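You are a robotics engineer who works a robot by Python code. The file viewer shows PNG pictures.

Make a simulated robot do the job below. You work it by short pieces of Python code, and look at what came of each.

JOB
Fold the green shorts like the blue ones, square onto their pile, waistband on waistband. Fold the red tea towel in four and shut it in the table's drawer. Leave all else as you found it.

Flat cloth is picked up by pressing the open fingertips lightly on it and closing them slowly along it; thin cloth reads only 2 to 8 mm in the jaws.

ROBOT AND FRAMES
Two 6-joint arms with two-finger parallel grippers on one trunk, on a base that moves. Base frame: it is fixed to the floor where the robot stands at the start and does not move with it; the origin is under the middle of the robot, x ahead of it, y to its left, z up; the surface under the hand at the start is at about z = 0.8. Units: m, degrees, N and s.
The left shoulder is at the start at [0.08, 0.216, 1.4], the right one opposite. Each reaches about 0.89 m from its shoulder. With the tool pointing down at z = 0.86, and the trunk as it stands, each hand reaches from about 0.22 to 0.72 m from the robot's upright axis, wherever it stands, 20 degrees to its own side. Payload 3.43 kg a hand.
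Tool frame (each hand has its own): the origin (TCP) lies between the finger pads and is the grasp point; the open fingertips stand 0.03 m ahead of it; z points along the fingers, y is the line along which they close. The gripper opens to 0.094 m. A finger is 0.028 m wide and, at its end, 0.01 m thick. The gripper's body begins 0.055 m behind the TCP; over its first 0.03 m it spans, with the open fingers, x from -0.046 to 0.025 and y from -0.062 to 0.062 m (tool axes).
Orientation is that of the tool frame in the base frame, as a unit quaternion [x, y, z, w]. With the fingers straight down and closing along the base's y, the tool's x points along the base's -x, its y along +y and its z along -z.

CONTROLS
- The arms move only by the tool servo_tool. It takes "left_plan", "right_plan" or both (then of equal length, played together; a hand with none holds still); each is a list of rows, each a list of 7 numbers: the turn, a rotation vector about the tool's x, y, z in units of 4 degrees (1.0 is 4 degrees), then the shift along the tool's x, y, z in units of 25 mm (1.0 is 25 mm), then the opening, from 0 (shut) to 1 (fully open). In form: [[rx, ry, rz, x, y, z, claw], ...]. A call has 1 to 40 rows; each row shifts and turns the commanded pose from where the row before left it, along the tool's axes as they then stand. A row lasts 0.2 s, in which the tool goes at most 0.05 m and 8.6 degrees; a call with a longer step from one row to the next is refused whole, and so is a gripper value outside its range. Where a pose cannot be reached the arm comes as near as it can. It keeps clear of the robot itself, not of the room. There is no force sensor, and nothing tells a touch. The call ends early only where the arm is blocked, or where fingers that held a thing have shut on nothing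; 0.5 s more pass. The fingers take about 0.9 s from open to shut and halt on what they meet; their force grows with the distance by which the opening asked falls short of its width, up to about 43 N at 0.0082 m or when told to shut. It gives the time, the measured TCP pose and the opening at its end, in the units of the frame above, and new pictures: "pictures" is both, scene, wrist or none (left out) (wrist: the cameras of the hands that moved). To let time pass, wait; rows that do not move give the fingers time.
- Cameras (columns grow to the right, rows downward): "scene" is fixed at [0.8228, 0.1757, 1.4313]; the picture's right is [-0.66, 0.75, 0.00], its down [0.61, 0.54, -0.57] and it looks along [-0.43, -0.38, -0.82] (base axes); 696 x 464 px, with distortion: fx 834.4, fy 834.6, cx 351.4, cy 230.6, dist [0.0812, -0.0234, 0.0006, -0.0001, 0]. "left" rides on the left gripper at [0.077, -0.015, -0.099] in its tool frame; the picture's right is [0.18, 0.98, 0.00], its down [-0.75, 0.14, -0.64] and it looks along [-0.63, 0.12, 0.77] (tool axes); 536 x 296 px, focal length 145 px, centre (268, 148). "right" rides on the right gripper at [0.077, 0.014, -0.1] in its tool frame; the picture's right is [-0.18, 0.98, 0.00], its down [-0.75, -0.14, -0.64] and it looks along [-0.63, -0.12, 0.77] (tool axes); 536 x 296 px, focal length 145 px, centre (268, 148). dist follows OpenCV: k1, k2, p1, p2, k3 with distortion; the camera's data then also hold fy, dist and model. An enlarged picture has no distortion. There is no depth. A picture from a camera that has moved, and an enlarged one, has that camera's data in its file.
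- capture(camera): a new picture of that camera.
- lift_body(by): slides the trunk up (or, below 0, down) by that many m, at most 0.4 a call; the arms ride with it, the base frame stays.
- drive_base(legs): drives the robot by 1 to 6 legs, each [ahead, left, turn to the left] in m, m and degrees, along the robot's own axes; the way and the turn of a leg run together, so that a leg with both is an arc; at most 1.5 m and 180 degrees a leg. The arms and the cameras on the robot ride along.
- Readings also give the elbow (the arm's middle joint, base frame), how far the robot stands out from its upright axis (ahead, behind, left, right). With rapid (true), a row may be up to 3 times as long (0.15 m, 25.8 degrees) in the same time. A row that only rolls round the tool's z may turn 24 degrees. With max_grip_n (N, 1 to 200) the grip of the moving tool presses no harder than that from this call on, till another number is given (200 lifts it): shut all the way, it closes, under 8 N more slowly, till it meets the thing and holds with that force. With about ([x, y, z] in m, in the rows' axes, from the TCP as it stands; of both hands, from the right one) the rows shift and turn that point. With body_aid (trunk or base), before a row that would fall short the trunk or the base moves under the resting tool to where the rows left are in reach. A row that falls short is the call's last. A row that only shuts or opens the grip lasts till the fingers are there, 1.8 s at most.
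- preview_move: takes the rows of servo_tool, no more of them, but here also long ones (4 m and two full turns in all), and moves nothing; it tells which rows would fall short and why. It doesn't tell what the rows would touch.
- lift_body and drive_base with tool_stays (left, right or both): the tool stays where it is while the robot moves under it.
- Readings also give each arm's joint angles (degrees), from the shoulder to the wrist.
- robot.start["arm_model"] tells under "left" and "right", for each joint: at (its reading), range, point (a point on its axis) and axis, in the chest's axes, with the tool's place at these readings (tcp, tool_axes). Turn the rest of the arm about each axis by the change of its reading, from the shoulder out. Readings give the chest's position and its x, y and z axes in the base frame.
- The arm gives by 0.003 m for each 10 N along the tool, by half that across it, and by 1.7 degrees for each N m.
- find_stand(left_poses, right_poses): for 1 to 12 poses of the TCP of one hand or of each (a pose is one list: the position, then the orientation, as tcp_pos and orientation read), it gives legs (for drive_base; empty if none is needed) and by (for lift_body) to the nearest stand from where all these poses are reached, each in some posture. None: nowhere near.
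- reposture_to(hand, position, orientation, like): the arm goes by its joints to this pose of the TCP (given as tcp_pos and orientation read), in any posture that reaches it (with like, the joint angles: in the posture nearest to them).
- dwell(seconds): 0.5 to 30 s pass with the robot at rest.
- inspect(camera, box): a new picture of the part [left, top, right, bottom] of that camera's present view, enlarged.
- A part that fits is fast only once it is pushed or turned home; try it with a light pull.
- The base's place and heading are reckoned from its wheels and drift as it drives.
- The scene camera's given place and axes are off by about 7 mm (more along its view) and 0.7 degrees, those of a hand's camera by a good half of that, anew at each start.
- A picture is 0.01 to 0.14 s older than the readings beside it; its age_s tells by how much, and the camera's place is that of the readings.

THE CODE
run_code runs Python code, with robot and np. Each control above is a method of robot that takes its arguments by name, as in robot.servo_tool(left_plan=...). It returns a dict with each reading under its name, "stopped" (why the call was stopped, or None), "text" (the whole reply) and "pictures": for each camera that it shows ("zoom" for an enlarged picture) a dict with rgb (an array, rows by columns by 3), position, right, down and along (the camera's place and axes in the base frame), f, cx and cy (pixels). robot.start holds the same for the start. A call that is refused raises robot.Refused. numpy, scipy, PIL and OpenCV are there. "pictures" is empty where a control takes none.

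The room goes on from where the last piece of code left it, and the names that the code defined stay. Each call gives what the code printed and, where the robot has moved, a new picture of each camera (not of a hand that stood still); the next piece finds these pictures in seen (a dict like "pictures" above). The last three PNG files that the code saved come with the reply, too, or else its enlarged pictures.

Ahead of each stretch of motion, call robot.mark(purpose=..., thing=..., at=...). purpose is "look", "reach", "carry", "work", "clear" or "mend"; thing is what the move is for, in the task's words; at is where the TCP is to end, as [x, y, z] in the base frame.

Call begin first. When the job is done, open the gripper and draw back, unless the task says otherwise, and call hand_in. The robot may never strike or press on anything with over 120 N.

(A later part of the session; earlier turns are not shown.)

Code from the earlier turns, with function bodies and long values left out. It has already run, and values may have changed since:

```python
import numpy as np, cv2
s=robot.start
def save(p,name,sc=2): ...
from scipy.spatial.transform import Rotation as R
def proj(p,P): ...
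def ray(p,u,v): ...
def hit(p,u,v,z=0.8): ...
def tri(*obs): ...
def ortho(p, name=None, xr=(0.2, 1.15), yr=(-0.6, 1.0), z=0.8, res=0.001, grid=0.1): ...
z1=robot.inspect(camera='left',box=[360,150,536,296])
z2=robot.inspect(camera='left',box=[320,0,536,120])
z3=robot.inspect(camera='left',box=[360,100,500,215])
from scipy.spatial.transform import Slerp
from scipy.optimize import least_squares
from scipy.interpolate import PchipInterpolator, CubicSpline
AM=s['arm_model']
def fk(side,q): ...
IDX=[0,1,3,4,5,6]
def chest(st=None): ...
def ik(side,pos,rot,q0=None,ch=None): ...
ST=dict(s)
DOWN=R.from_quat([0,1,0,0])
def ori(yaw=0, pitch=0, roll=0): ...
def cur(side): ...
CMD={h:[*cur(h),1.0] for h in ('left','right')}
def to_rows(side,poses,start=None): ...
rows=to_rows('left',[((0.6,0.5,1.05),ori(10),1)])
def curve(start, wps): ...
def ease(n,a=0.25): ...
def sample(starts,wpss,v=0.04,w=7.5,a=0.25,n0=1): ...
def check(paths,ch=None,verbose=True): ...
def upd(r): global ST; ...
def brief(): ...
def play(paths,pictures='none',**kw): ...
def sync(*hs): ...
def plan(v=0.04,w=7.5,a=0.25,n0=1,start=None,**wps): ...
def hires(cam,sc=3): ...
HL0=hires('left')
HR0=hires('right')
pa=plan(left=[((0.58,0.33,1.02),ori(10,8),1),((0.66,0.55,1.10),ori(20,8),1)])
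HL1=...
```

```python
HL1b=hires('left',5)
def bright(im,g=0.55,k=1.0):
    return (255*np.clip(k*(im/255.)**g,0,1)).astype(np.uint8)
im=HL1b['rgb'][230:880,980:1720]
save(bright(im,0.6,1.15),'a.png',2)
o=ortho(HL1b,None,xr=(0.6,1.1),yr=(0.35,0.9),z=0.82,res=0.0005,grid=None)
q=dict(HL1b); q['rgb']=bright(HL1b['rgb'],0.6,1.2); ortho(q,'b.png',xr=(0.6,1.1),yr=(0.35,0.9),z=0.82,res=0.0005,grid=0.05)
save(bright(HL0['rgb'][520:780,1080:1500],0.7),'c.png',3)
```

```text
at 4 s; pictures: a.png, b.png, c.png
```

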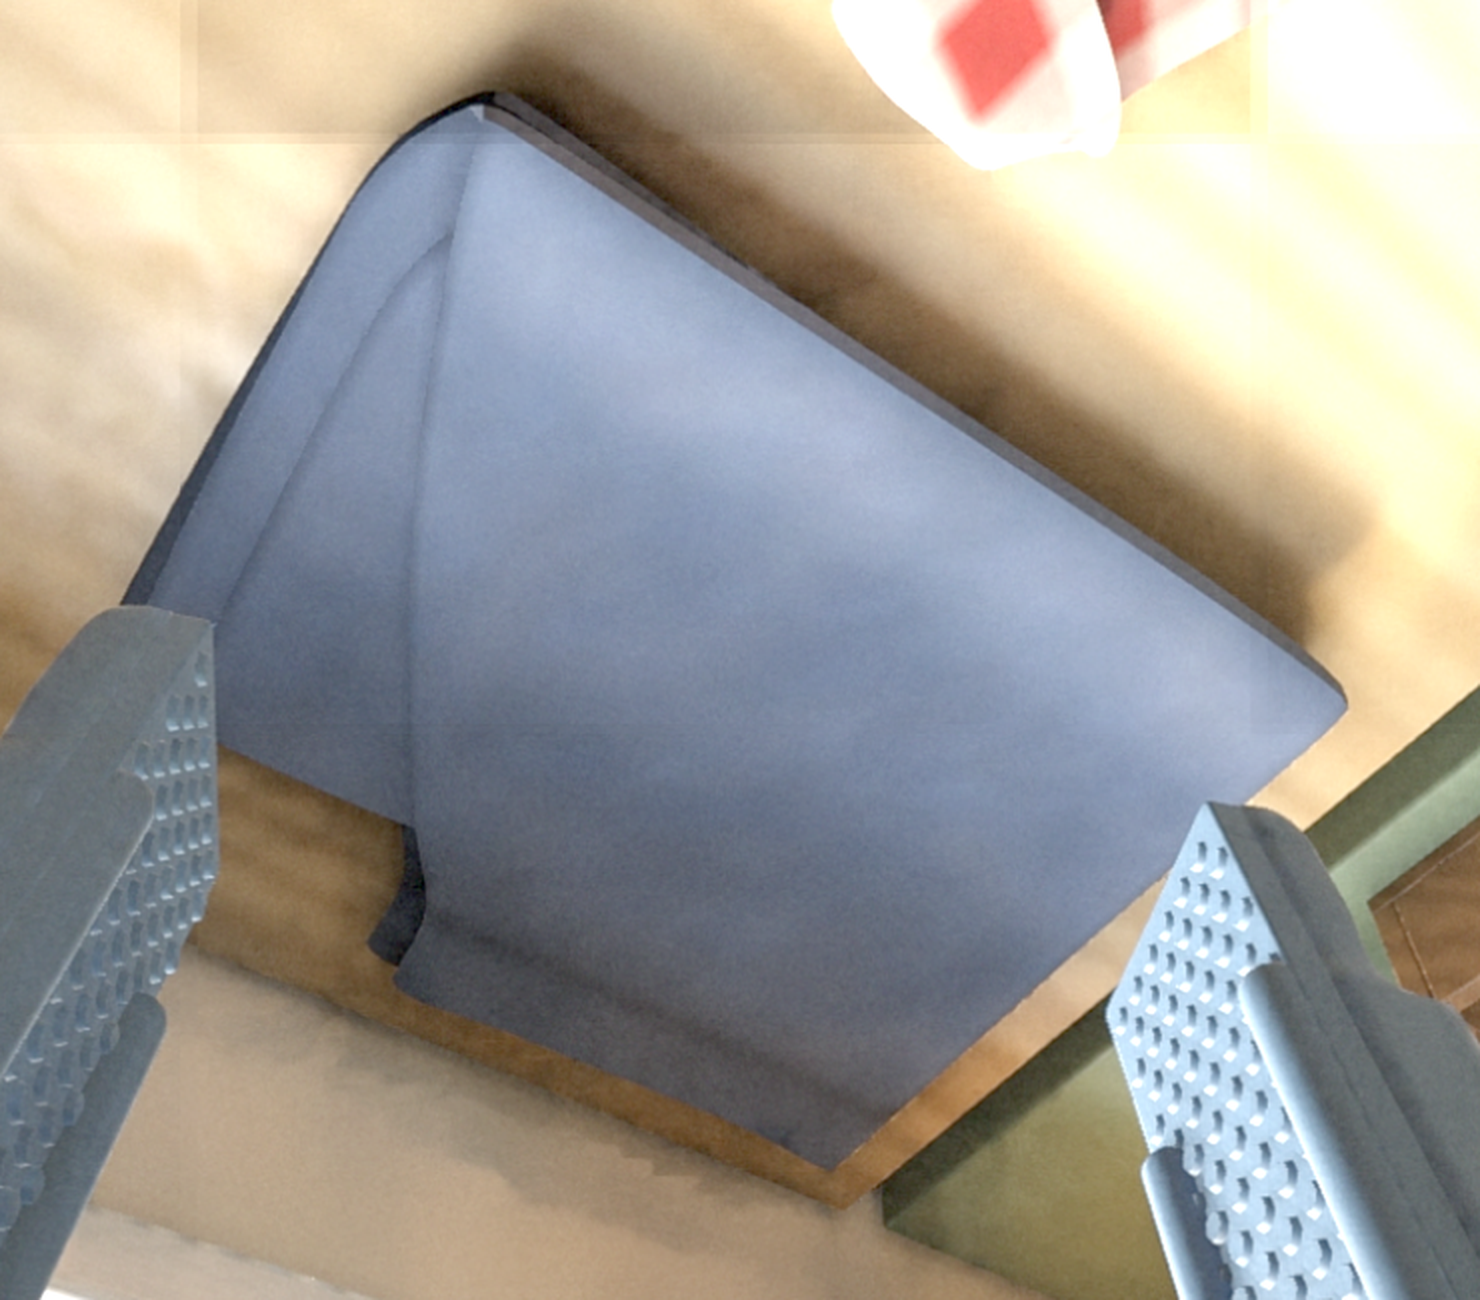

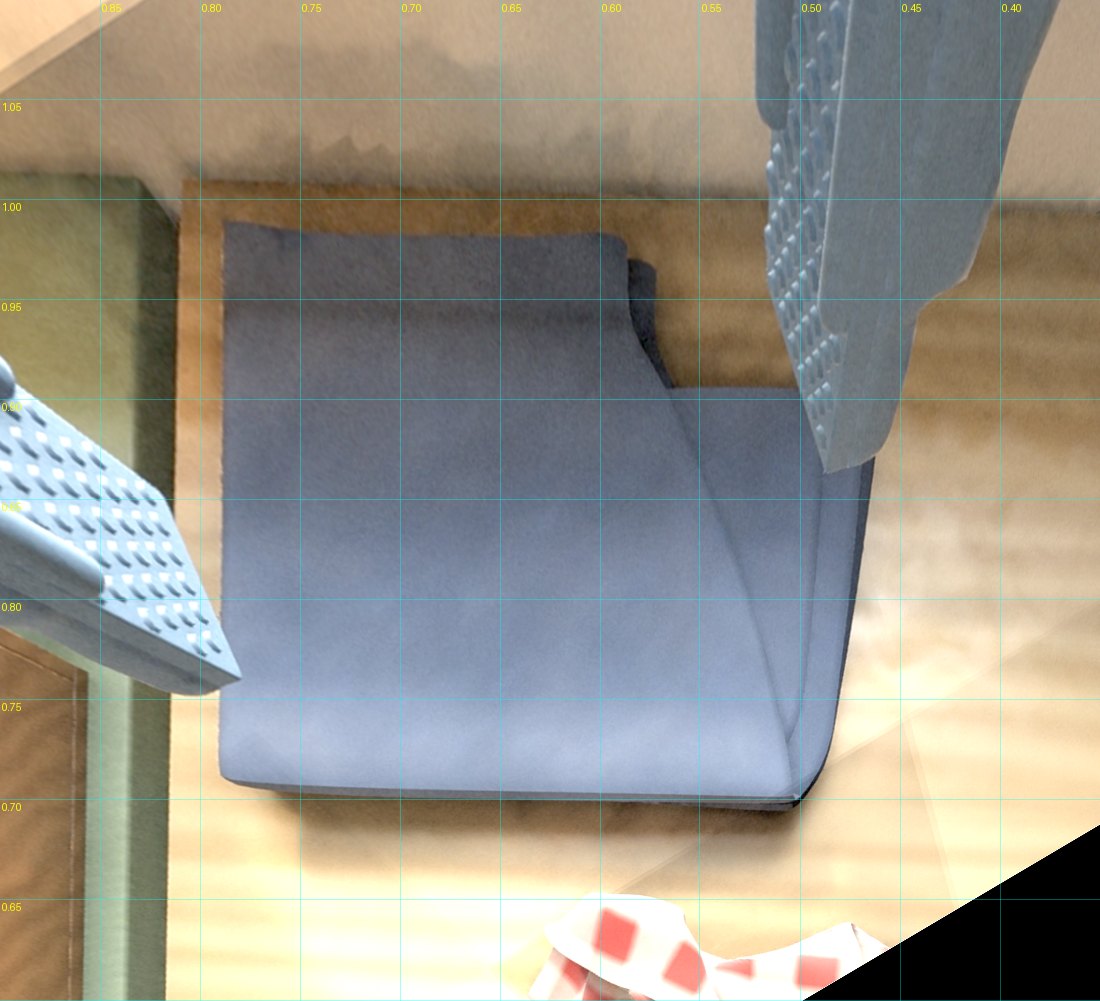

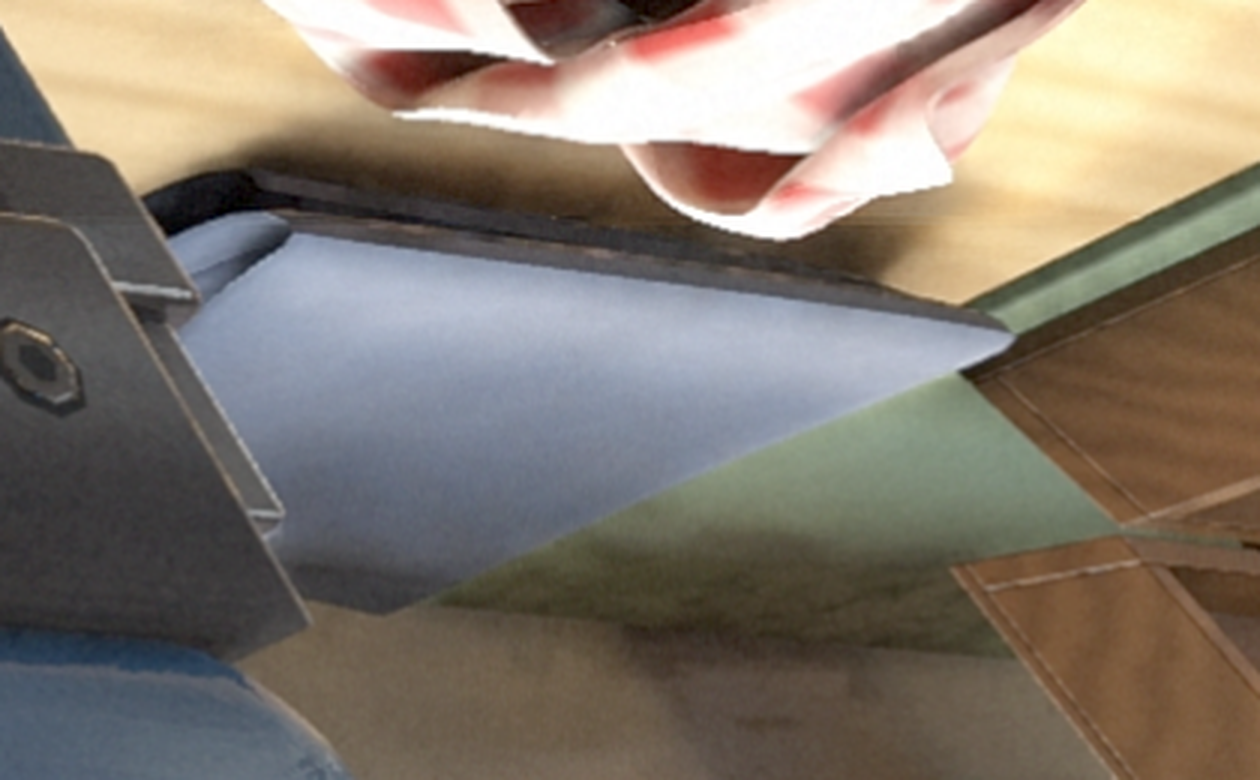

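```python
np.set_printoptions(precision=4,suppress=True)
print('pile NL',tri((HL1b,1654,582.5),(HL0,1418.3,632.7)))
print('pile NR',tri((HL1b,1221.5,289),(HL0,1177.7,597.7)))
print('pile FL',tri((HL1b,1396,815),(HL0,1209.3,724.3)))
SC1=robot.capture(camera='scene')['pictures']['scene']
q=dict(HL0); q['rgb']=bright(HL0['rgb'],0.7); save(q,'a.png',1)
q=dict(HR0); q['rgb']=bright(HR0['rgb'],0.6); save(q,'b.png',1)
save(bright(SC1['rgb'],0.6),'c.png',2)
```

```text
pile NL (array([0.7058, 0.7707, 0.843 ]), [np.float64(0.002440805514662188), np.float64(0.0024408055146621704)])
pile NR (array([0.6998, 0.5025, 0.8367]), [np.float64(0.0028822391472129454), np.float64(0.002882239147212956)])
pile FL (array([0.9715, 0.7734, 0.8394]), [np.float64(0.003312977405750598), np.float64(0.0033129774057507485)])
at 4 s; pictures: a.png, b.png, c.png
```

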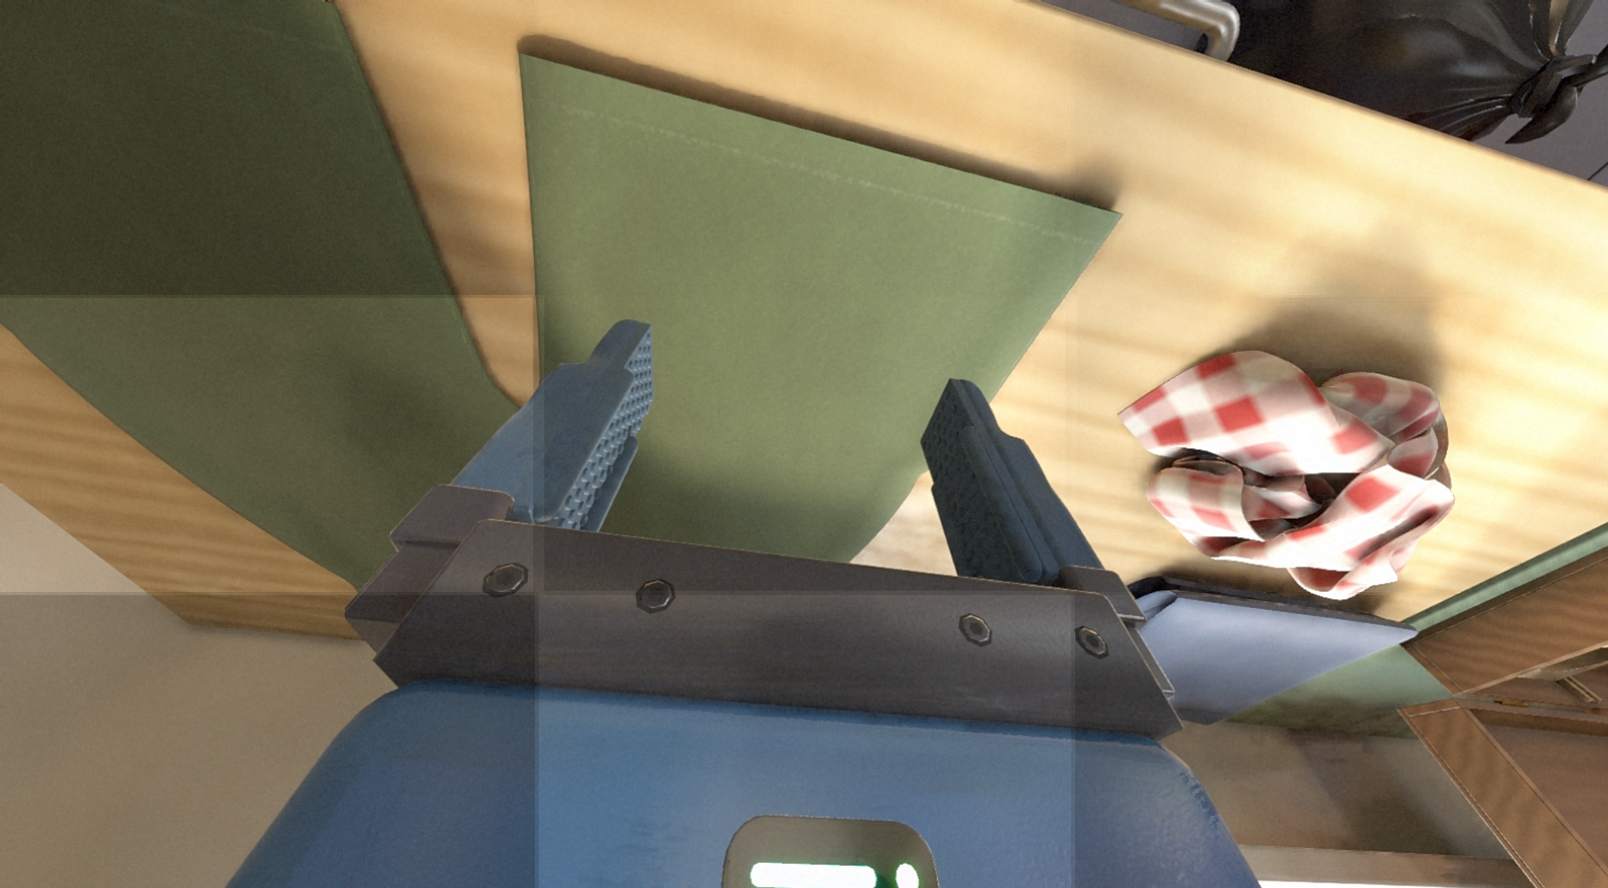

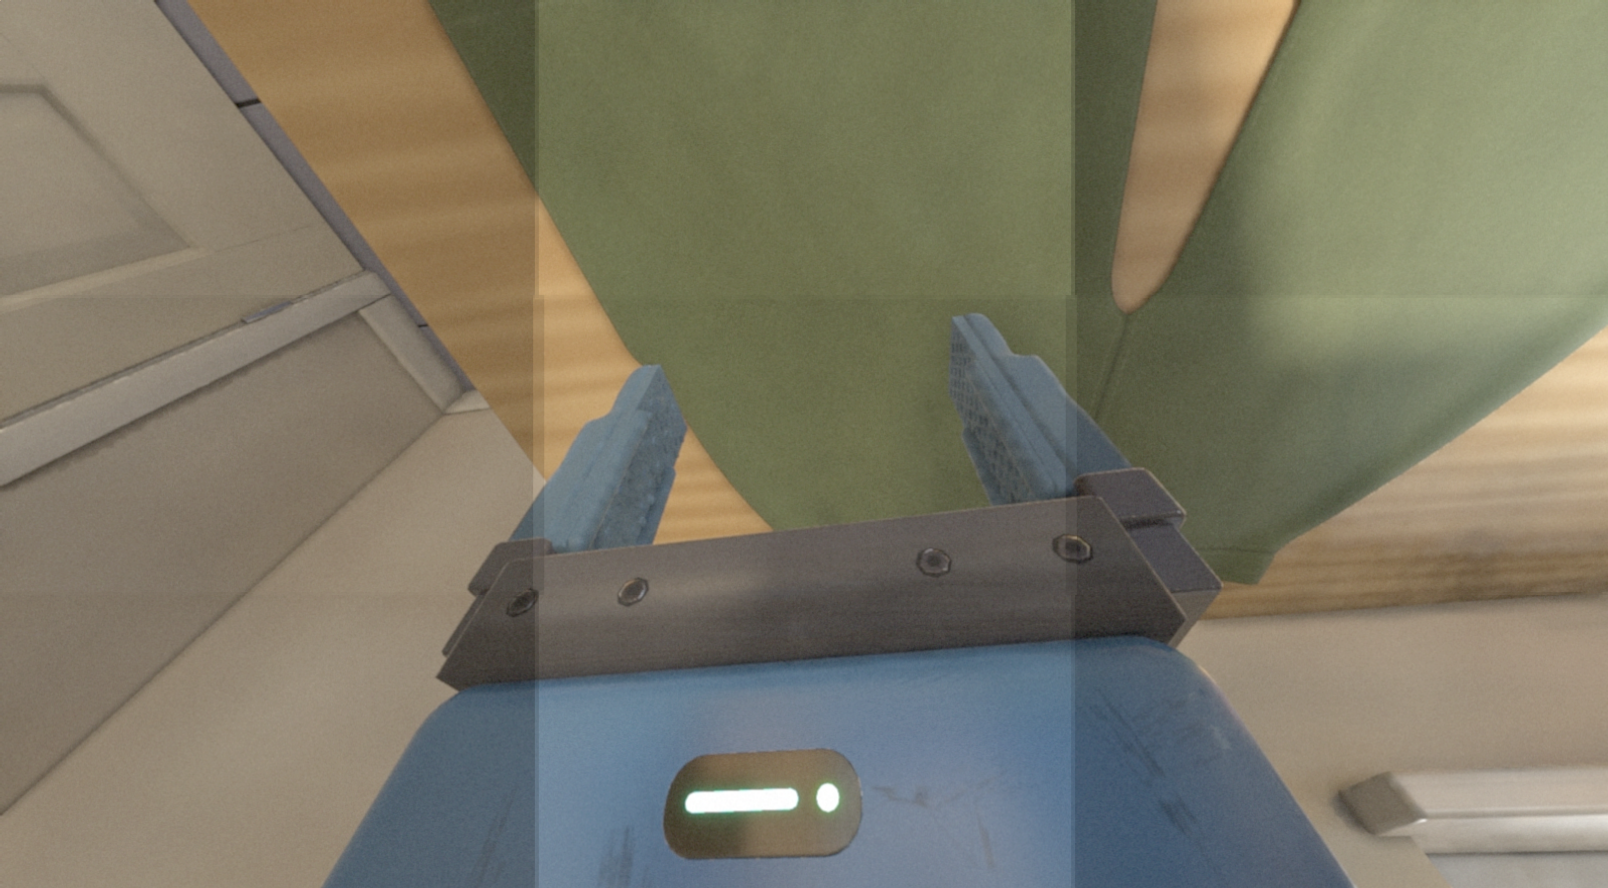

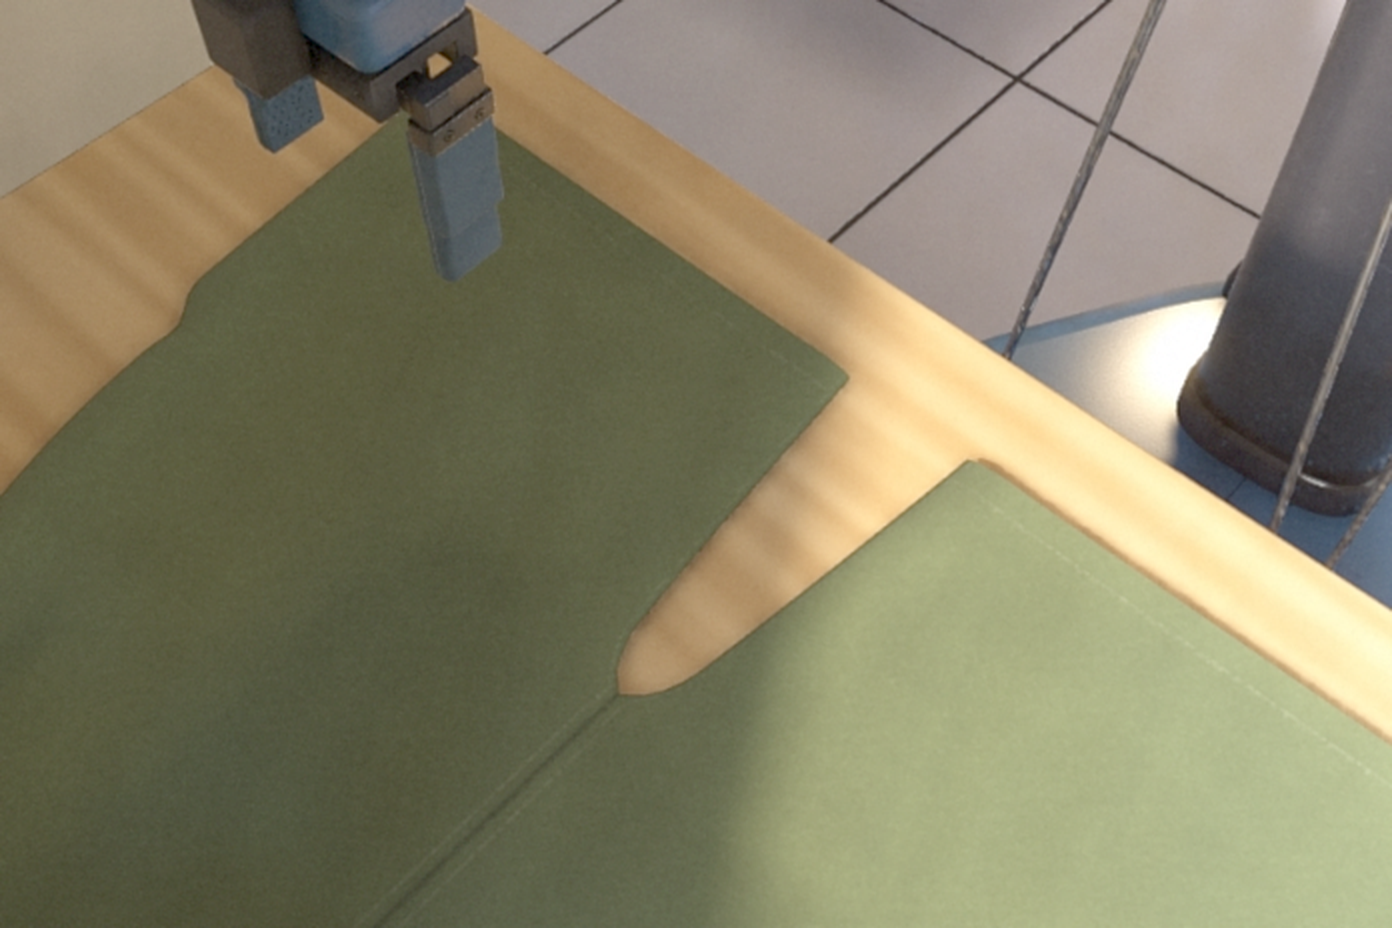

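```python
def adj(p,d):
    # d: rotation (deg, camera axes) + shift (m, camera axes)
    C=np.array([p['right'],p['down'],p['along']]).T
    U,_,Vt=np.linalg.svd(C); C=U@Vt
    C2=C@R.from_rotvec(np.radians(d[:3])).as_matrix()
    q=dict(p); q['position']=np.array(p['position'])+C@d[3:6]; q['right'],q['down'],q['along']=C2.T
    return q
sc=lambda u,v:((u+.5)/2-.5,(v+.5)/2-.5)
views={'HL0':(HL0,'left'),'HR0':(HR0,'right'),'HL1':(HL1,'left'),'HL1b':(HL1b,'left'),'SC':(SC1,'scene')}
pts={'crotch':[('HR0',1130,314),('SC',*sc(620,693))],
 'hemLi':[('HL0',520,53),('SC',*sc(970,461))],
 'wL':[('HR0',1258,584),('HL1',182,143)],
 'pNL':[('HL1b',1654,582.5),('HL0',1418.3,632.7)],
 'pNR':[('HL1b',1221.5,289),('HL0',1177.7,597.7)],
 'pFL':[('HL1b',1396,815),('HL0',1209.3,724.3)]}
edges={'front':[('HL0',1030,0),('HL0',1605,186),('SC',*sc(545,53)),('SC',*sc(830,241)),('SC',*sc(1330,568))],
 'right':[('HR0',190,0),('HR0',545,475),('SC',*sc(0,196)),('SC',*sc(215,68)),('HL0',0,487),('HL0',190,626)],
 'far':[('HL0',190,626),('HL0',340,638),('HR0',1210,619),('HR0',1600,592),('HL1',5,160),('HL1',535,376),('HL1',843,498)],
 'left':[('HL1',843,498),('HL1',1440,2),('HL1',1000,372),('HL0',1605,523),('HL0',1402,621)]}
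names=list(pts)
def res(x,show=False):
    d={'left':x[0:6],'right':x[6:12],'scene':x[12:18]}; zt=x[18]; th=x[19]; e=dict(zip(edges,x[20:24])); X=x[24:].reshape(-1,3)
    V={k:adj(p,d[c]) for k,(p,c) in views.items()}; r=[]
    for n,Xi in zip(names,X):
        for v,u,w in pts[n]: r+=list((proj(V[v],Xi)-[u,w])/V[v]['f']/0.003)
    for n in ('crotch','hemLi','wL'): r.append((X[names.index(n)][2]-zt-0.005)/0.003)
    for n in edges:
        nv=np.array([np.cos(th),np.sin(th)]) if n in('front','far') else np.array([-np.sin(th),np.cos(th)])
        for v,u,w in edges[n]:
            h=hit(V[v],u,w,zt); dist=np.linalg.norm(h-V[v]['position']); r.append((h[:2]@nv-e[n])/(0.004*dist*dist/(V[v]['position'][2]-zt)))
    for c,(a,b) in {'left':(.3,.003),'right':(.3,.003),'scene':(.5,.006)}.items(): r+=list(d[c][:3]/a)+list(d[c][3:]/b)
    return np.array(r)
x0=np.r_[np.zeros(18),0.8,0,0.36,-0.48,1.0,0.83,np.concatenate([tri(*[(views[v][0],u,w) for v,u,w in pts[n]])[0] for n in names])]
o=least_squares(res,x0); x=o.x
print('cost',o.cost,'\nL',x[:6],'\nR',x[6:12],'\nS',x[12:18],'\nzt',x[18],'th',np.degrees(x[19]),dict(zip(edges,x[20:24])))
for n,X in zip(names,x[24:].reshape(-1,3)): print(n,X)
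print(np.round(o.fun,1))
print('sd zt',np.sqrt(np.linalg.inv(o.jac.T@o.jac)[18,18]))
CAL={'left':x[:6],'right':x[6:12],'scene':x[12:18]}
def P7(p,o): return [*map(float,p),*map(float,o.as_quat())]
for L,Rr in [([P7((0.89,0.11,0.83),ori(0)),P7((0.89,-0.22,0.83),ori(0))],[P7((0.44,0.24,0.83),ori(0)),P7((0.43,-0.35,0.83),ori(0))]),
            ([P7((0.7,0.76,0.87),ori(0)),P7((0.9,0.76,1.1),ori(0,45))],[P7((0.7,0.51,0.87),ori(0)),P7((0.9,0.51,1.1),ori(0,45))])]:
    print(robot.find_stand(left_poses=L,right_poses=Rr)['text'])
for z in (0.7,0.55,0.4,0.25,0): print(z,hit(HL0,1545,90,z),hit(HL0,1205,50,z))
```

```text
cost 18.527203115676674 
L [ 0.332   0.2026 -0.5007 -0.0019  0.0008  0.0008] 
R [ 0.2037 -0.0593 -0.5457 -0.0007  0.0001 -0.0017] 
S [-0.4378  0.1657 -0.0775  0.0012  0.0015  0.0097] 
zt 0.8067778678640054 th -1.0042865733828703 {'front': np.float64(0.36650334569375154), 'right': np.float64(-0.4536213253044315), 'far': np.float64(1.000657151800279), 'left': np.float64(0.8349143205356201)}
crotch [ 0.6072 -0.0551  0.8068]
hemLi [ 0.4249 -0.0153  0.8119]
wL [0.9069 0.1367 0.8137]
pNL [0.7031 0.7713 0.8384]
pNR [0.6988 0.5013 0.8342]
pFL [0.9683 0.7749 0.8349]
[ 0.1  0.4  0.5 -1.   0.1 -0.  -0.2 -0.3  0.1 -2.  -0.7  1.2  0.  -0.
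 -0.   0.  -0.1  0.1  0.1 -0.1 -0.2  0.1  0.2 -0.2 -1.7  0.1  0.6  0.5
 -0.1 -0.2 -0.6 -0.9  0.6  0.3 -0.9 -0.2 -1.2 -0.9  0.6  0.2 -1.9 -0.9
  0.5  1.1 -0.6 -0.3 -0.9  1.  -0.1  0.4  1.1  0.7 -1.7 -0.6  0.3  0.3
  0.7 -0.2 -1.8 -0.2  0.  -0.6 -0.9  0.3 -0.2  0.2  0.3  1.6]
sd zt 0.0032674103008829215
legs: None
by: None
legs: [[0.225, 0.525, 0.0]]
by: 0.0
0.7 [0.3304 0.5582 0.7   ] [0.3533 0.3349 0.7   ]
0.55 [0.2959 0.7538 0.55  ] [0.3286 0.4347 0.55  ]
0.4 [0.2615 0.9495 0.4   ] [0.304  0.5346 0.4   ]
0.25 [0.227  1.1452 0.25  ] [0.2793 0.6344 0.25  ]
0 [0.1696 1.4713 0.    ] [0.2383 0.8009 0.    ]
at 4 s; pictures: scene
```

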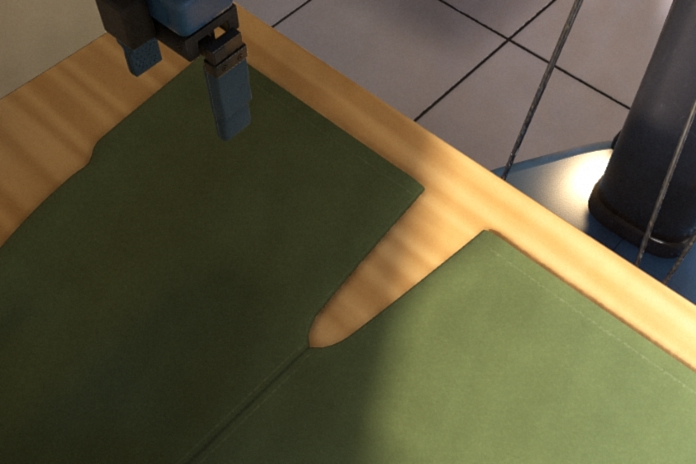

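```python
pa=plan(left=[((0.45,0.6,1.02),ori(5,5,3),1),((0.25,0.62,0.96),ori(-12,0,3),1)])
if check(pa)<0.002:
    robot.mark(purpose='look',thing='floor and drawer in front of the table',at=[0.25,0.62,0.96])
    r=play(pa); brief()
    HL2=hires('left'); save(bright(HL2['rgb'],0.7),'l.png',1)
```

```text
left 14 rows err 0.0000 at 9 qmin [  31.   14.   53.   -1. -114.  -79.] qmax [  67.   56.  102.    1. -102.  -12.] elbow zmin 1.058 dq 7.0
left [0.249, 0.62, 0.9608] [0.102, 0.994, 0.024, 0.003] w 0.094 cmd [0.25 0.62 0.96] q [67.1, 14.6, 0.0, 101.7, -0.6, -113.5, -79.1]
right [0.5506, -0.2354, 0.9505] [0.0, 1.0, 0.0, 0.0] w 0.094 cmd [ 0.5505 -0.2355  0.9507] q [2.4, 20.6, 0.0, 90.9, 0.0, -111.6, -2.4]
base [-0.001, 0.0027, -0.2] chest [0.0001, 0.0001, 1.3998] out [0.6, 0.33, 0.68, 0.3] t 7.0
at 7 s; pictures: scene, left, l.png
```

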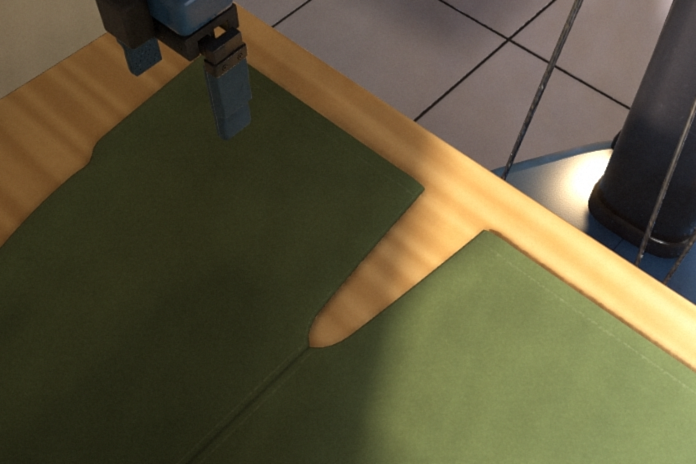

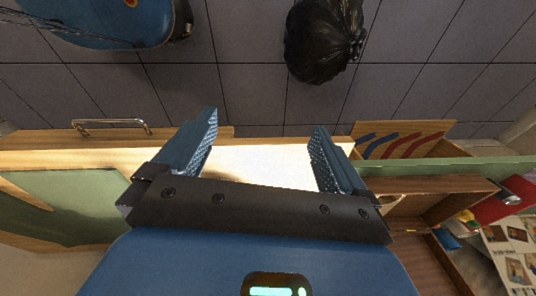

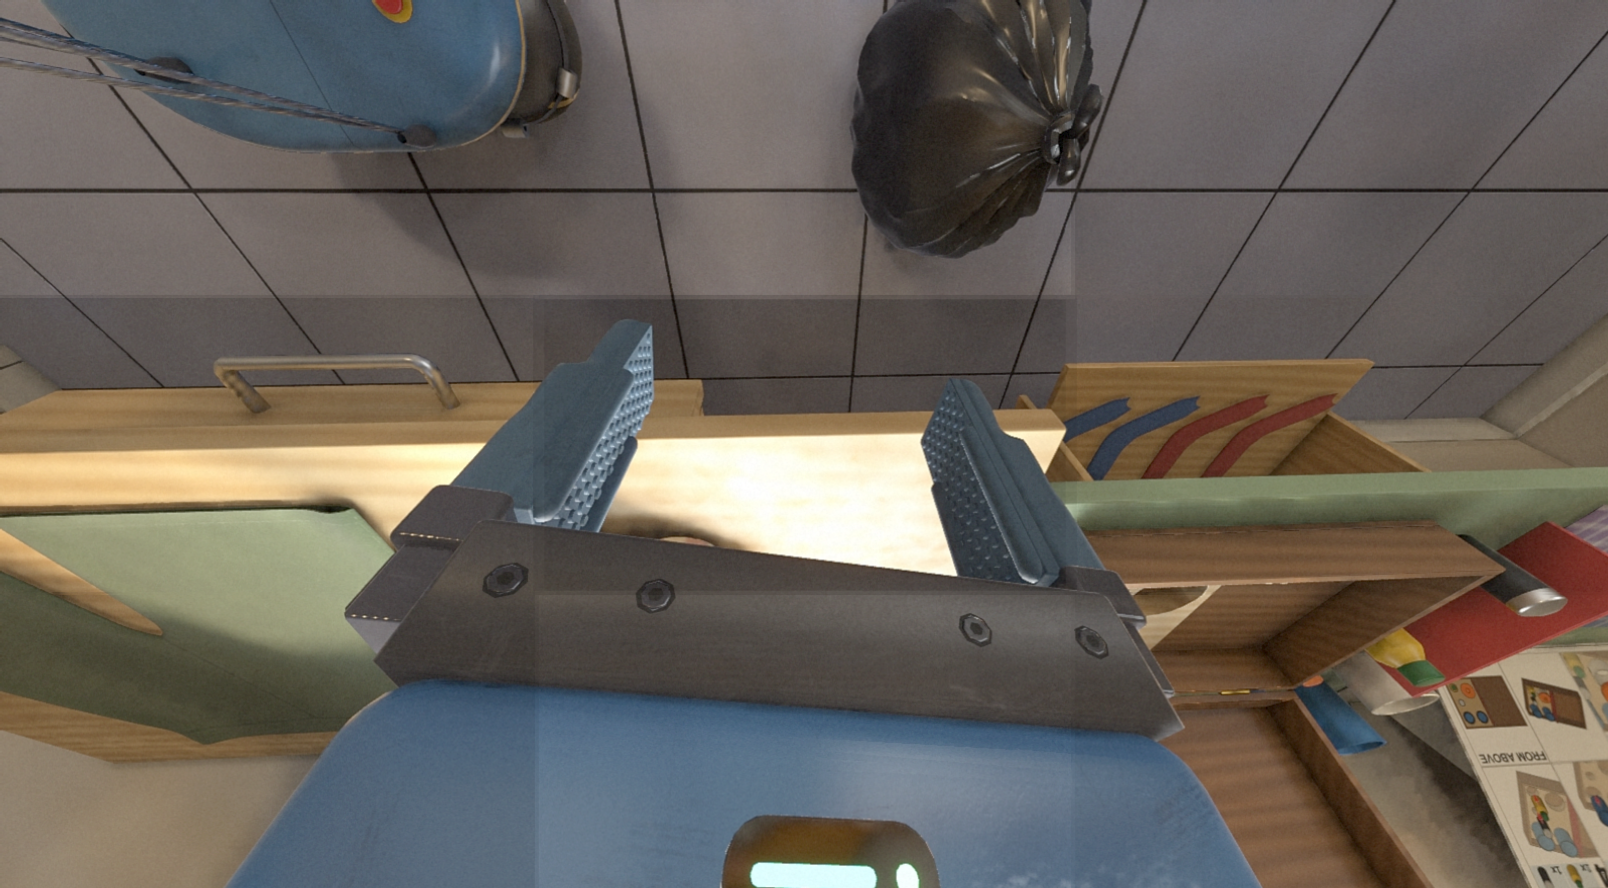

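```python
views['HL2']=(HL2,'left')
pts['crotch'].append(('HL2',164,635)); pts['hemLi'].append(('HL2',2,517))
pts['hemLo']=[('HL0',1123,214),('HL2',354,509)]
pts['wR']=[('HL2',207,745)]
del pts['wR']
edges['front']+= [('HL2',5,453),('HL2',480,443),('HL2',900,434),('HL2',1063,430)]
edges['left']+=[('HL2',1063,430)]
edges['right']+=[('HL2',112,763),('HL2',2,722)]
edges['far']+=[('HL2',112,763),('HL2',320,758)]
names=list(pts)
x0=np.r_[x[:24],np.concatenate([tri(*[(views[v][0],u,w) for v,u,w in pts[n]])[0] for n in names])]
o=least_squares(res,x0,loss='soft_l1'); x=o.x
print('cost',o.cost,'\nL',x[:6],'\nR',x[6:12],'\nS',x[12:18],'\nzt',x[18],'th',np.degrees(x[19]),dict(zip(edges,x[20:24])))
for n,X in zip(names,x[24:].reshape(-1,3)): print(n,X)
print(np.round(o.fun,1))
CAL={'left':x[:6],'right':x[6:12],'scene':x[12:18]}
A0=adj(HL0,CAL['left']);A1=adj(HL1,CAL['left']);A2=adj(HL2,CAL['left']);B0=adj(HR0,CAL['right']);S1=adj(SC1,CAL['scene'])
print('knot',tri((A0,1545,90),(A2,1062,140)))
print('handle left bend',tri((A0,1226,14),(A2,420,362)))
print('wR',hit(A2,207,745,0.81))
q=dict(A2); q['rgb']=bright(q['rgb'],0.7)
ortho(q,'a.png',xr=(-0.2,0.7),yr=(-0.5,1.3),z=0.15,res=0.0012)
ortho(q,'b.png',xr=(0.2,1.1),yr=(-0.55,0.9),z=0.808)
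```

```text
cost 28.397817201930575 
L [ 0.315  -0.1985 -0.4752 -0.0009 -0.0021 -0.0004] 
R [ 0.0954 -0.1754 -0.7115 -0.0018  0.0015 -0.0008] 
S [-0.3774  0.0744  0.0067  0.0001  0.0011  0.0135] 
zt 0.8045134014869113 th -0.9148639689073548 {'front': np.float64(0.36443018910025465), 'right': np.float64(-0.45993847066252735), 'far': np.float64(1.0031899629869458), 'left': np.float64(0.8294159984507312)}
crotch [ 0.6077 -0.0583  0.808 ]
hemLi [ 0.4222 -0.0193  0.805 ]
wL [0.9031 0.1323 0.8133]
pNL [0.7037 0.7705 0.834 ]
pNR [0.6974 0.4987 0.8319]
pFL [0.9702 0.7729 0.831 ]
hemLo [0.4279 0.2614 0.8115]
[ 0.1  0.3  0.2 -1.2  0.1 -0.2  0.4  0.8 -0.1  0.2 -7.8 -1.5 -0.  -4.
 -0.3  0.6 -0.2  0.1  0.2 -0.2 -0.2  0.1  0.2 -0.2 -0.   0.   0.  -0.
 -0.1 -0.7  0.5  1.6 -0.5 -1.5  1.3  0.3  0.5 -0.1 -0.3 -0.4 -0.6 -0.7
  0.1  0.2  0.6  0.1 -0.8 -0.  -2.1 -1.7 -1.1  0.   0.8  0.5 -1.5 -0.9
  0.   0.6 -0.6  0.2  1.3 -0.2  0.2  1.6 -0.5  0.1 -0.9  1.1 -0.7 -1.6
 -0.3 -0.7 -0.1  0.3 -0.6 -2.4 -0.6  0.5 -0.3 -0.8  0.1  0.   0.   0.2
  2.2]
knot (array([0.2411, 1.0004, 0.3452]), [np.float64(0.0020013143091765473), np.float64(0.0020013143091765924)])
handle left bend (array([0.3412, 0.3103, 0.7285]), [np.float64(0.0008287779993253359), np.float64(0.0008287779993253993)])
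wR [ 0.9268 -0.2923  0.81  ]
at 7 s; pictures: a.png, b.png
```

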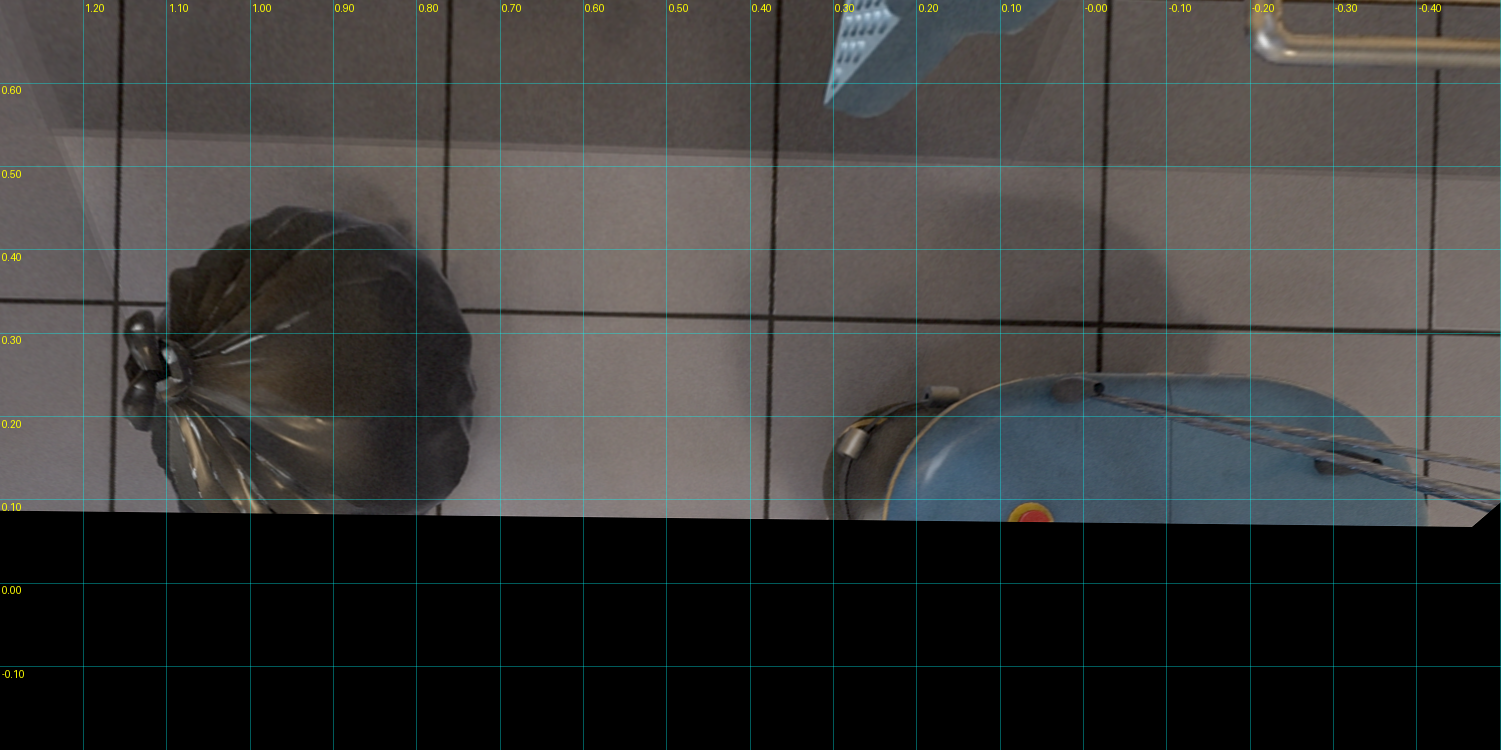

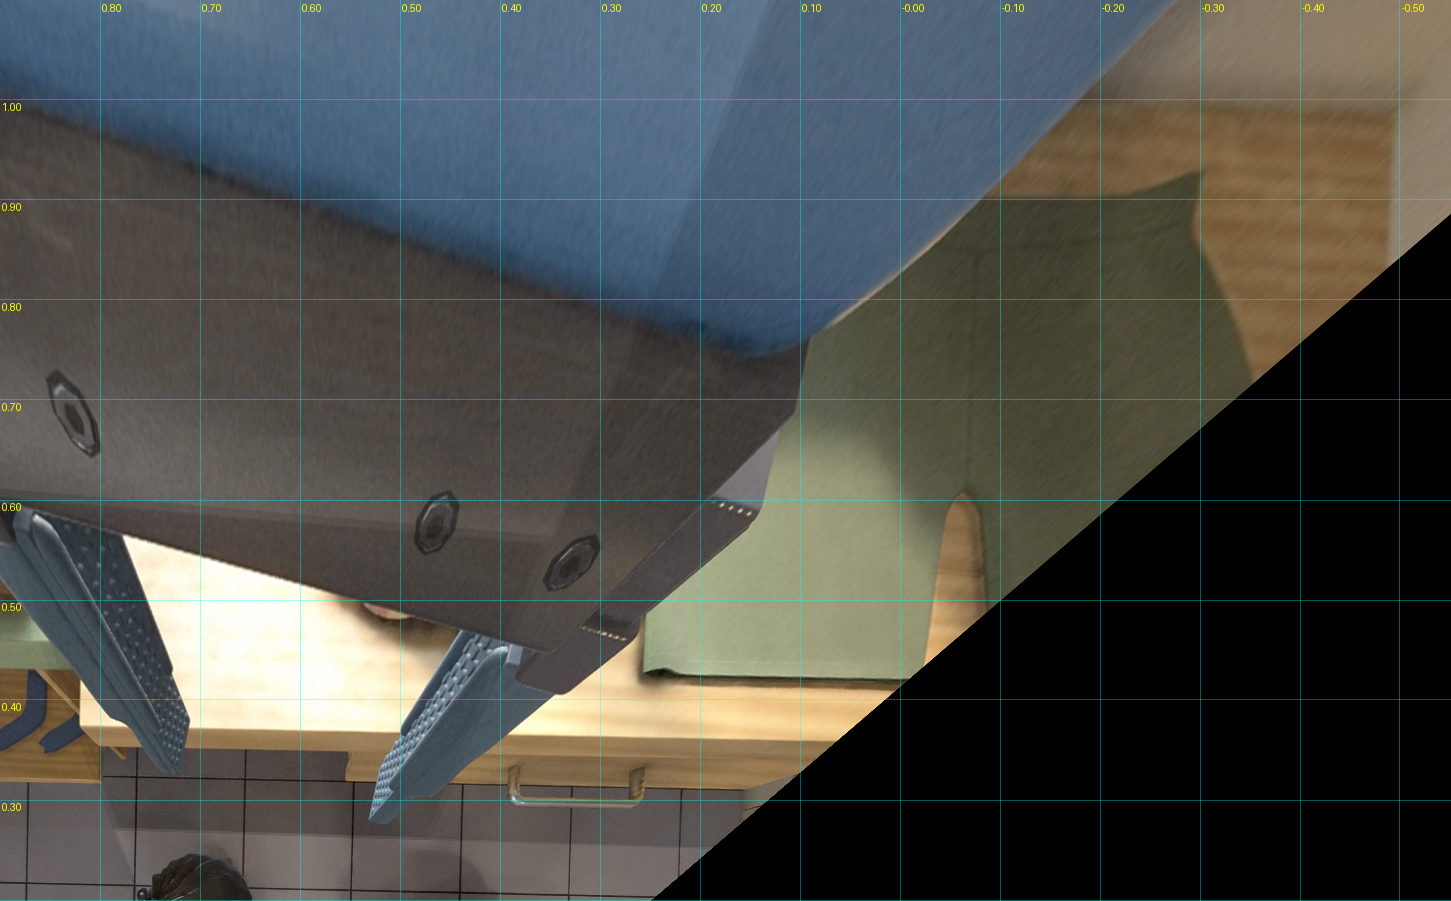

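```python
def plane(p,a,b):
    n=np.cross(ray(p,*a),ray(p,*b)); n/=np.linalg.norm(n); return n,n@p['position']
def line_at(p1,p2,z):
    A=np.array([p1[0],p2[0],[0,0,1]]); return np.linalg.solve(A,[p1[1],p2[1],z])
sw=[plane(S1,sc(1005,360),sc(1160,0)),plane(S1,sc(1275,530),sc(1392,210)),plane(S1,sc(1330,568),sc(1392,470))]
hw=[plane(A2,(405,133),(0,25)),plane(A2,(405,133),(0,62)),plane(A2,(140,70),(0,28))]
for i,a in enumerate(sw):
    for j,b in enumerate(hw): print(i,j,[line_at(a,b,z).round(2) for z in (0.3,0.75,1.2)])
for z in (0.25,0.3,0.35): print(hit(A2,405,133,z),hit(A2,140,70,z),hit(A2,330,153,z))
print('handle',hit(A2,420,362,0.7285),hit(A2,222,364,0.7285),hit(A2,452,402,0.7285),hit(A2,260,408,0.7285))
for z in (0.66,0.68,0.70): print('drawer bottom',hit(A2,702,381,z),hit(A2,58,392,z))
save(bright(HL2['rgb'][0:200,0:600],0.6),'a.png',2.5)
z=robot.inspect(camera='left',box=[0,105,130,177]); z=robot.inspect(camera='left',box=[130,105,260,177])
```

```text
0 0 [array([ 0.15, -0.17,  0.3 ]), array([ 0.03, -0.15,  0.75]), array([-0.08, -0.14,  1.2 ])]
0 1 [array([ 0.17, -0.16,  0.3 ]), array([ 0.09, -0.14,  0.75]), array([ 0.01, -0.11,  1.2 ])]
0 2 [array([ 0.16, -0.16,  0.3 ]), array([ 0.02, -0.16,  0.75]), array([-0.13, -0.16,  1.2 ])]
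1 0 [array([0.22, 0.1 , 0.3 ]), array([0.08, 0.03, 0.75]), array([-0.05, -0.05,  1.2 ])]
1 1 [array([0.22, 0.1 , 0.3 ]), array([0.12, 0.04, 0.75]), array([ 0.03, -0.03,  1.2 ])]
1 2 [array([0.25, 0.11, 0.3 ]), array([0.08, 0.03, 0.75]), array([-0.09, -0.06,  1.2 ])]
2 0 [array([0.22, 0.11, 0.3 ]), array([0.11, 0.1 , 0.75]), array([-0.01,  0.1 ,  1.2 ])]
2 1 [array([0.22, 0.11, 0.3 ]), array([0.14, 0.11, 0.75]), array([0.05, 0.1 , 1.2 ])]
2 2 [array([0.25, 0.11, 0.3 ]), array([0.1 , 0.1 , 0.75]), array([-0.04,  0.1 ,  1.2 ])]
[0.2215 0.0604 0.25  ] [ 0.1469 -0.2441  0.25  ] [ 0.2436 -0.0629  0.25  ]
[0.2182 0.0948 0.3   ] [ 0.1482 -0.1909  0.3   ] [ 0.239  -0.0209  0.3   ]
[0.215  0.1291 0.35  ] [ 0.1496 -0.1377  0.35  ] [0.2343 0.0211 0.35  ]
handle [0.3419 0.3106 0.7285] [0.3377 0.1563 0.7285] [0.3818 0.3153 0.7285] [0.3809 0.1515 0.7285]
drawer bottom [0.4112 0.52   0.66  ] [ 0.3975 -0.1198  0.66  ]
drawer bottom [0.399  0.5248 0.68  ] [ 0.386  -0.0829  0.68  ]
drawer bottom [0.3868 0.5296 0.7   ] [ 0.3745 -0.0459  0.7   ]
at 7 s; pictures: a.png
```

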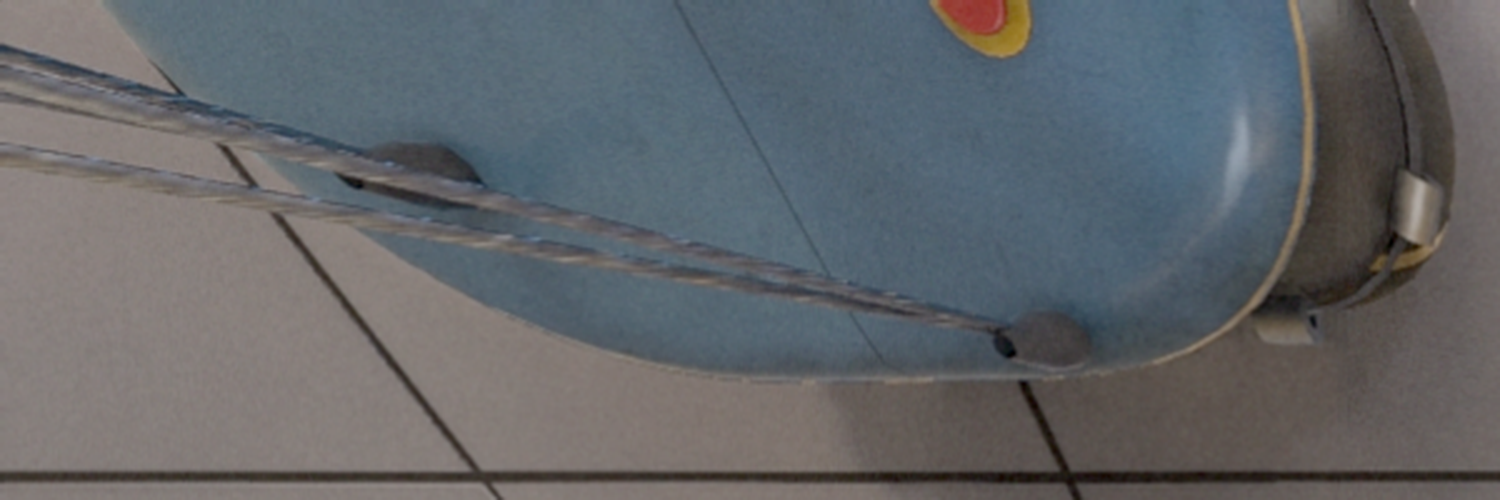

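```python
import time, itertools
def CH(bx,by,hd,z): return np.array([bx,by,z]),R.from_euler('z',hd,degrees=True).as_matrix()
def segd(a,b,c,d):
    t=np.linspace(0,1,12)[:,None]; A=a+(b-a)*t; B=c+(d-c)*t
    return np.linalg.norm(A[:,None]-B[None],axis=2).min()
def caps(h,q,ch):
    cp,cR=ch; tcp,Rt,pts=fk(h,q); W=lambda p:cp+cR@p
    sh,el,fa,wr=W(pts[1]),W(pts[3]),W(pts[4]),W(pts[5])
    T=lambda v:W(tcp+Rt@np.array(v))
    return [(sh,el,.055),(el,fa,.05),(fa,wr,.045),(wr,T([0,0,-.1]),.05),(T([-.01,-.03,-.075]),T([-.01,.03,-.075]),.04),(T([.07,0,-.11]),T([.05,0,-.13]),.03),(T([0,0,-.05]),T([0,0,.02]),.03)]
def clear(qL,qR,ch):
    return min(segd(a,b,c,d)-r1-r2 for a,b,r1 in caps('left',qL,ch) for c,d,r2 in caps('right',qR,ch))
def ikg(h,pos,rot,ch):
    p=ch[1].T@(np.array(pos)-ch[0]); sy=0.216 if h=='left' else -0.216
    a=np.degrees(np.arctan2(p[1]-sy,p[0]-0.08))*(1 if h=='left' else -1)
    return ik(h,pos,rot,[a,35,0,70,0,-90,0],ch)
def tip(p,o): return np.array(p,float)-o.apply([0,0,0.03])
def fold_keys(D,pL0=10,pL1=30,rL1=10):
    yc=-0.06
    K=[]
    # (left tip, left ori, right tip, right ori, base shift)
    K.append(((0.878,0.10,0.805),ori(0,pL0),(0.455,0.225,0.805),ori(-3,0),0))
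    K.append(((0.878,0.08,0.86),ori(0,pL0+8),(0.455,0.15,0.94),ori(0,10,5),0))
    K.append(((0.878,yc+D/2,0.805+np.sqrt(max(.155**2-D*D/4,.003))),ori(0,pL1),(0.455,yc+D/2,0.805+np.sqrt(.27**2-D*D/4)),ori(0,25,15),0))
    K.append(((0.878,-0.21,0.83),ori(0,pL1,rL1),(0.455,-0.325,0.83),ori(0,0,40),D))
    return K
t0=time.time(); out=[]
for by,hd,z,D in itertools.product((0.15,0.22,0.29),(-15,-25,-35),(1.22,1.32),(0.22,)):
    wx=max((R.from_euler('z',hd,degrees=True).apply([a,b,0])[0] for a,b in((.14,.11),(.12,.04))))
    bx=0.315-wx; es=[];cl=[]
    for a,b,c,d,sh in fold_keys(D):
        ch=CH(bx,by-sh,hd,z); qL,eL=ikg('left',tip(a,b),b,ch); qR,eR=ikg('right',tip(c,d),d,ch)
        es.append((round(eL*1000),round(eR*1000))); cl.append(round(clear(qL,qR,ch)*1000))
    print(round(bx,3),by,hd,z,es,cl)
print(time.time()-t0)
```

```text
0.151 0.15 -15 1.22 [(0, 37), (0, 82), (0, 132), (0, 70)] [-33, 7, 18, 183]
0.151 0.15 -15 1.32 [(0, 0), (0, 30), (0, 71), (0, 27)] [0, 8, 47, 214]
0.142 0.15 -25 1.22 [(0, 30), (0, 78), (0, 103), (0, 60)] [-55, -9, 37, 180]
0.142 0.15 -25 1.32 [(0, 0), (0, 26), (0, 42), (0, 17)] [-28, -10, 59, 202]
0.137 0.15 -35 1.22 [(0, 22), (0, 72), (0, 85), (0, 52)] [-75, -27, 54, 176]
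0.137 0.15 -35 1.32 [(0, 0), (0, 21), (0, 33), (0, 8)] [-43, -26, 65, 192]
0.151 0.22 -15 1.22 [(0, 43), (0, 86), (0, 135), (0, 92)] [20, 34, 58, 217]
0.151 0.22 -15 1.32 [(7, 0), (0, 30), (0, 80), (21, 47)] [70, 56, 85, 234]
0.142 0.22 -25 1.22 [(0, 39), (0, 81), (0, 108), (0, 79)] [-4, 33, 65, 205]
0.142 0.22 -25 1.32 [(0, 0), (0, 29), (0, 51), (0, 34)] [13, 32, 86, 231]
0.137 0.22 -35 1.22 [(0, 33), (0, 77), (0, 90), (0, 68)] [-26, 17, 81, 198]
0.137 0.22 -35 1.32 [(0, 0), (0, 26), (0, 38), (0, 22)] [-16, 14, 92, 218]
0.151 0.29 -15 1.22 [(8, 45), (0, 94), (0, 130), (29, 107)] [91, 76, 96, 227]
0.151 0.29 -15 1.32 [(33, 0), (10, 30), (0, 77), (56, 60)] [76, 122, 130, 229]
0.142 0.29 -25 1.22 [(0, 43), (0, 84), (0, 107), (5, 92)] [46, 69, 95, 234]
0.142 0.29 -25 1.32 [(11, 0), (0, 31), (0, 53), (32, 44)] [81, 82, 116, 233]
0.137 0.29 -35 1.22 [(0, 38), (0, 81), (0, 92), (0, 79)] [21, 54, 104, 224]
0.137 0.29 -35 1.32 [(0, 0), (0, 29), (0, 44), (6, 28)] [31, 53, 115, 238]
2.1039938926696777
at 7 s; pictures: none, as the robot has not moved
```

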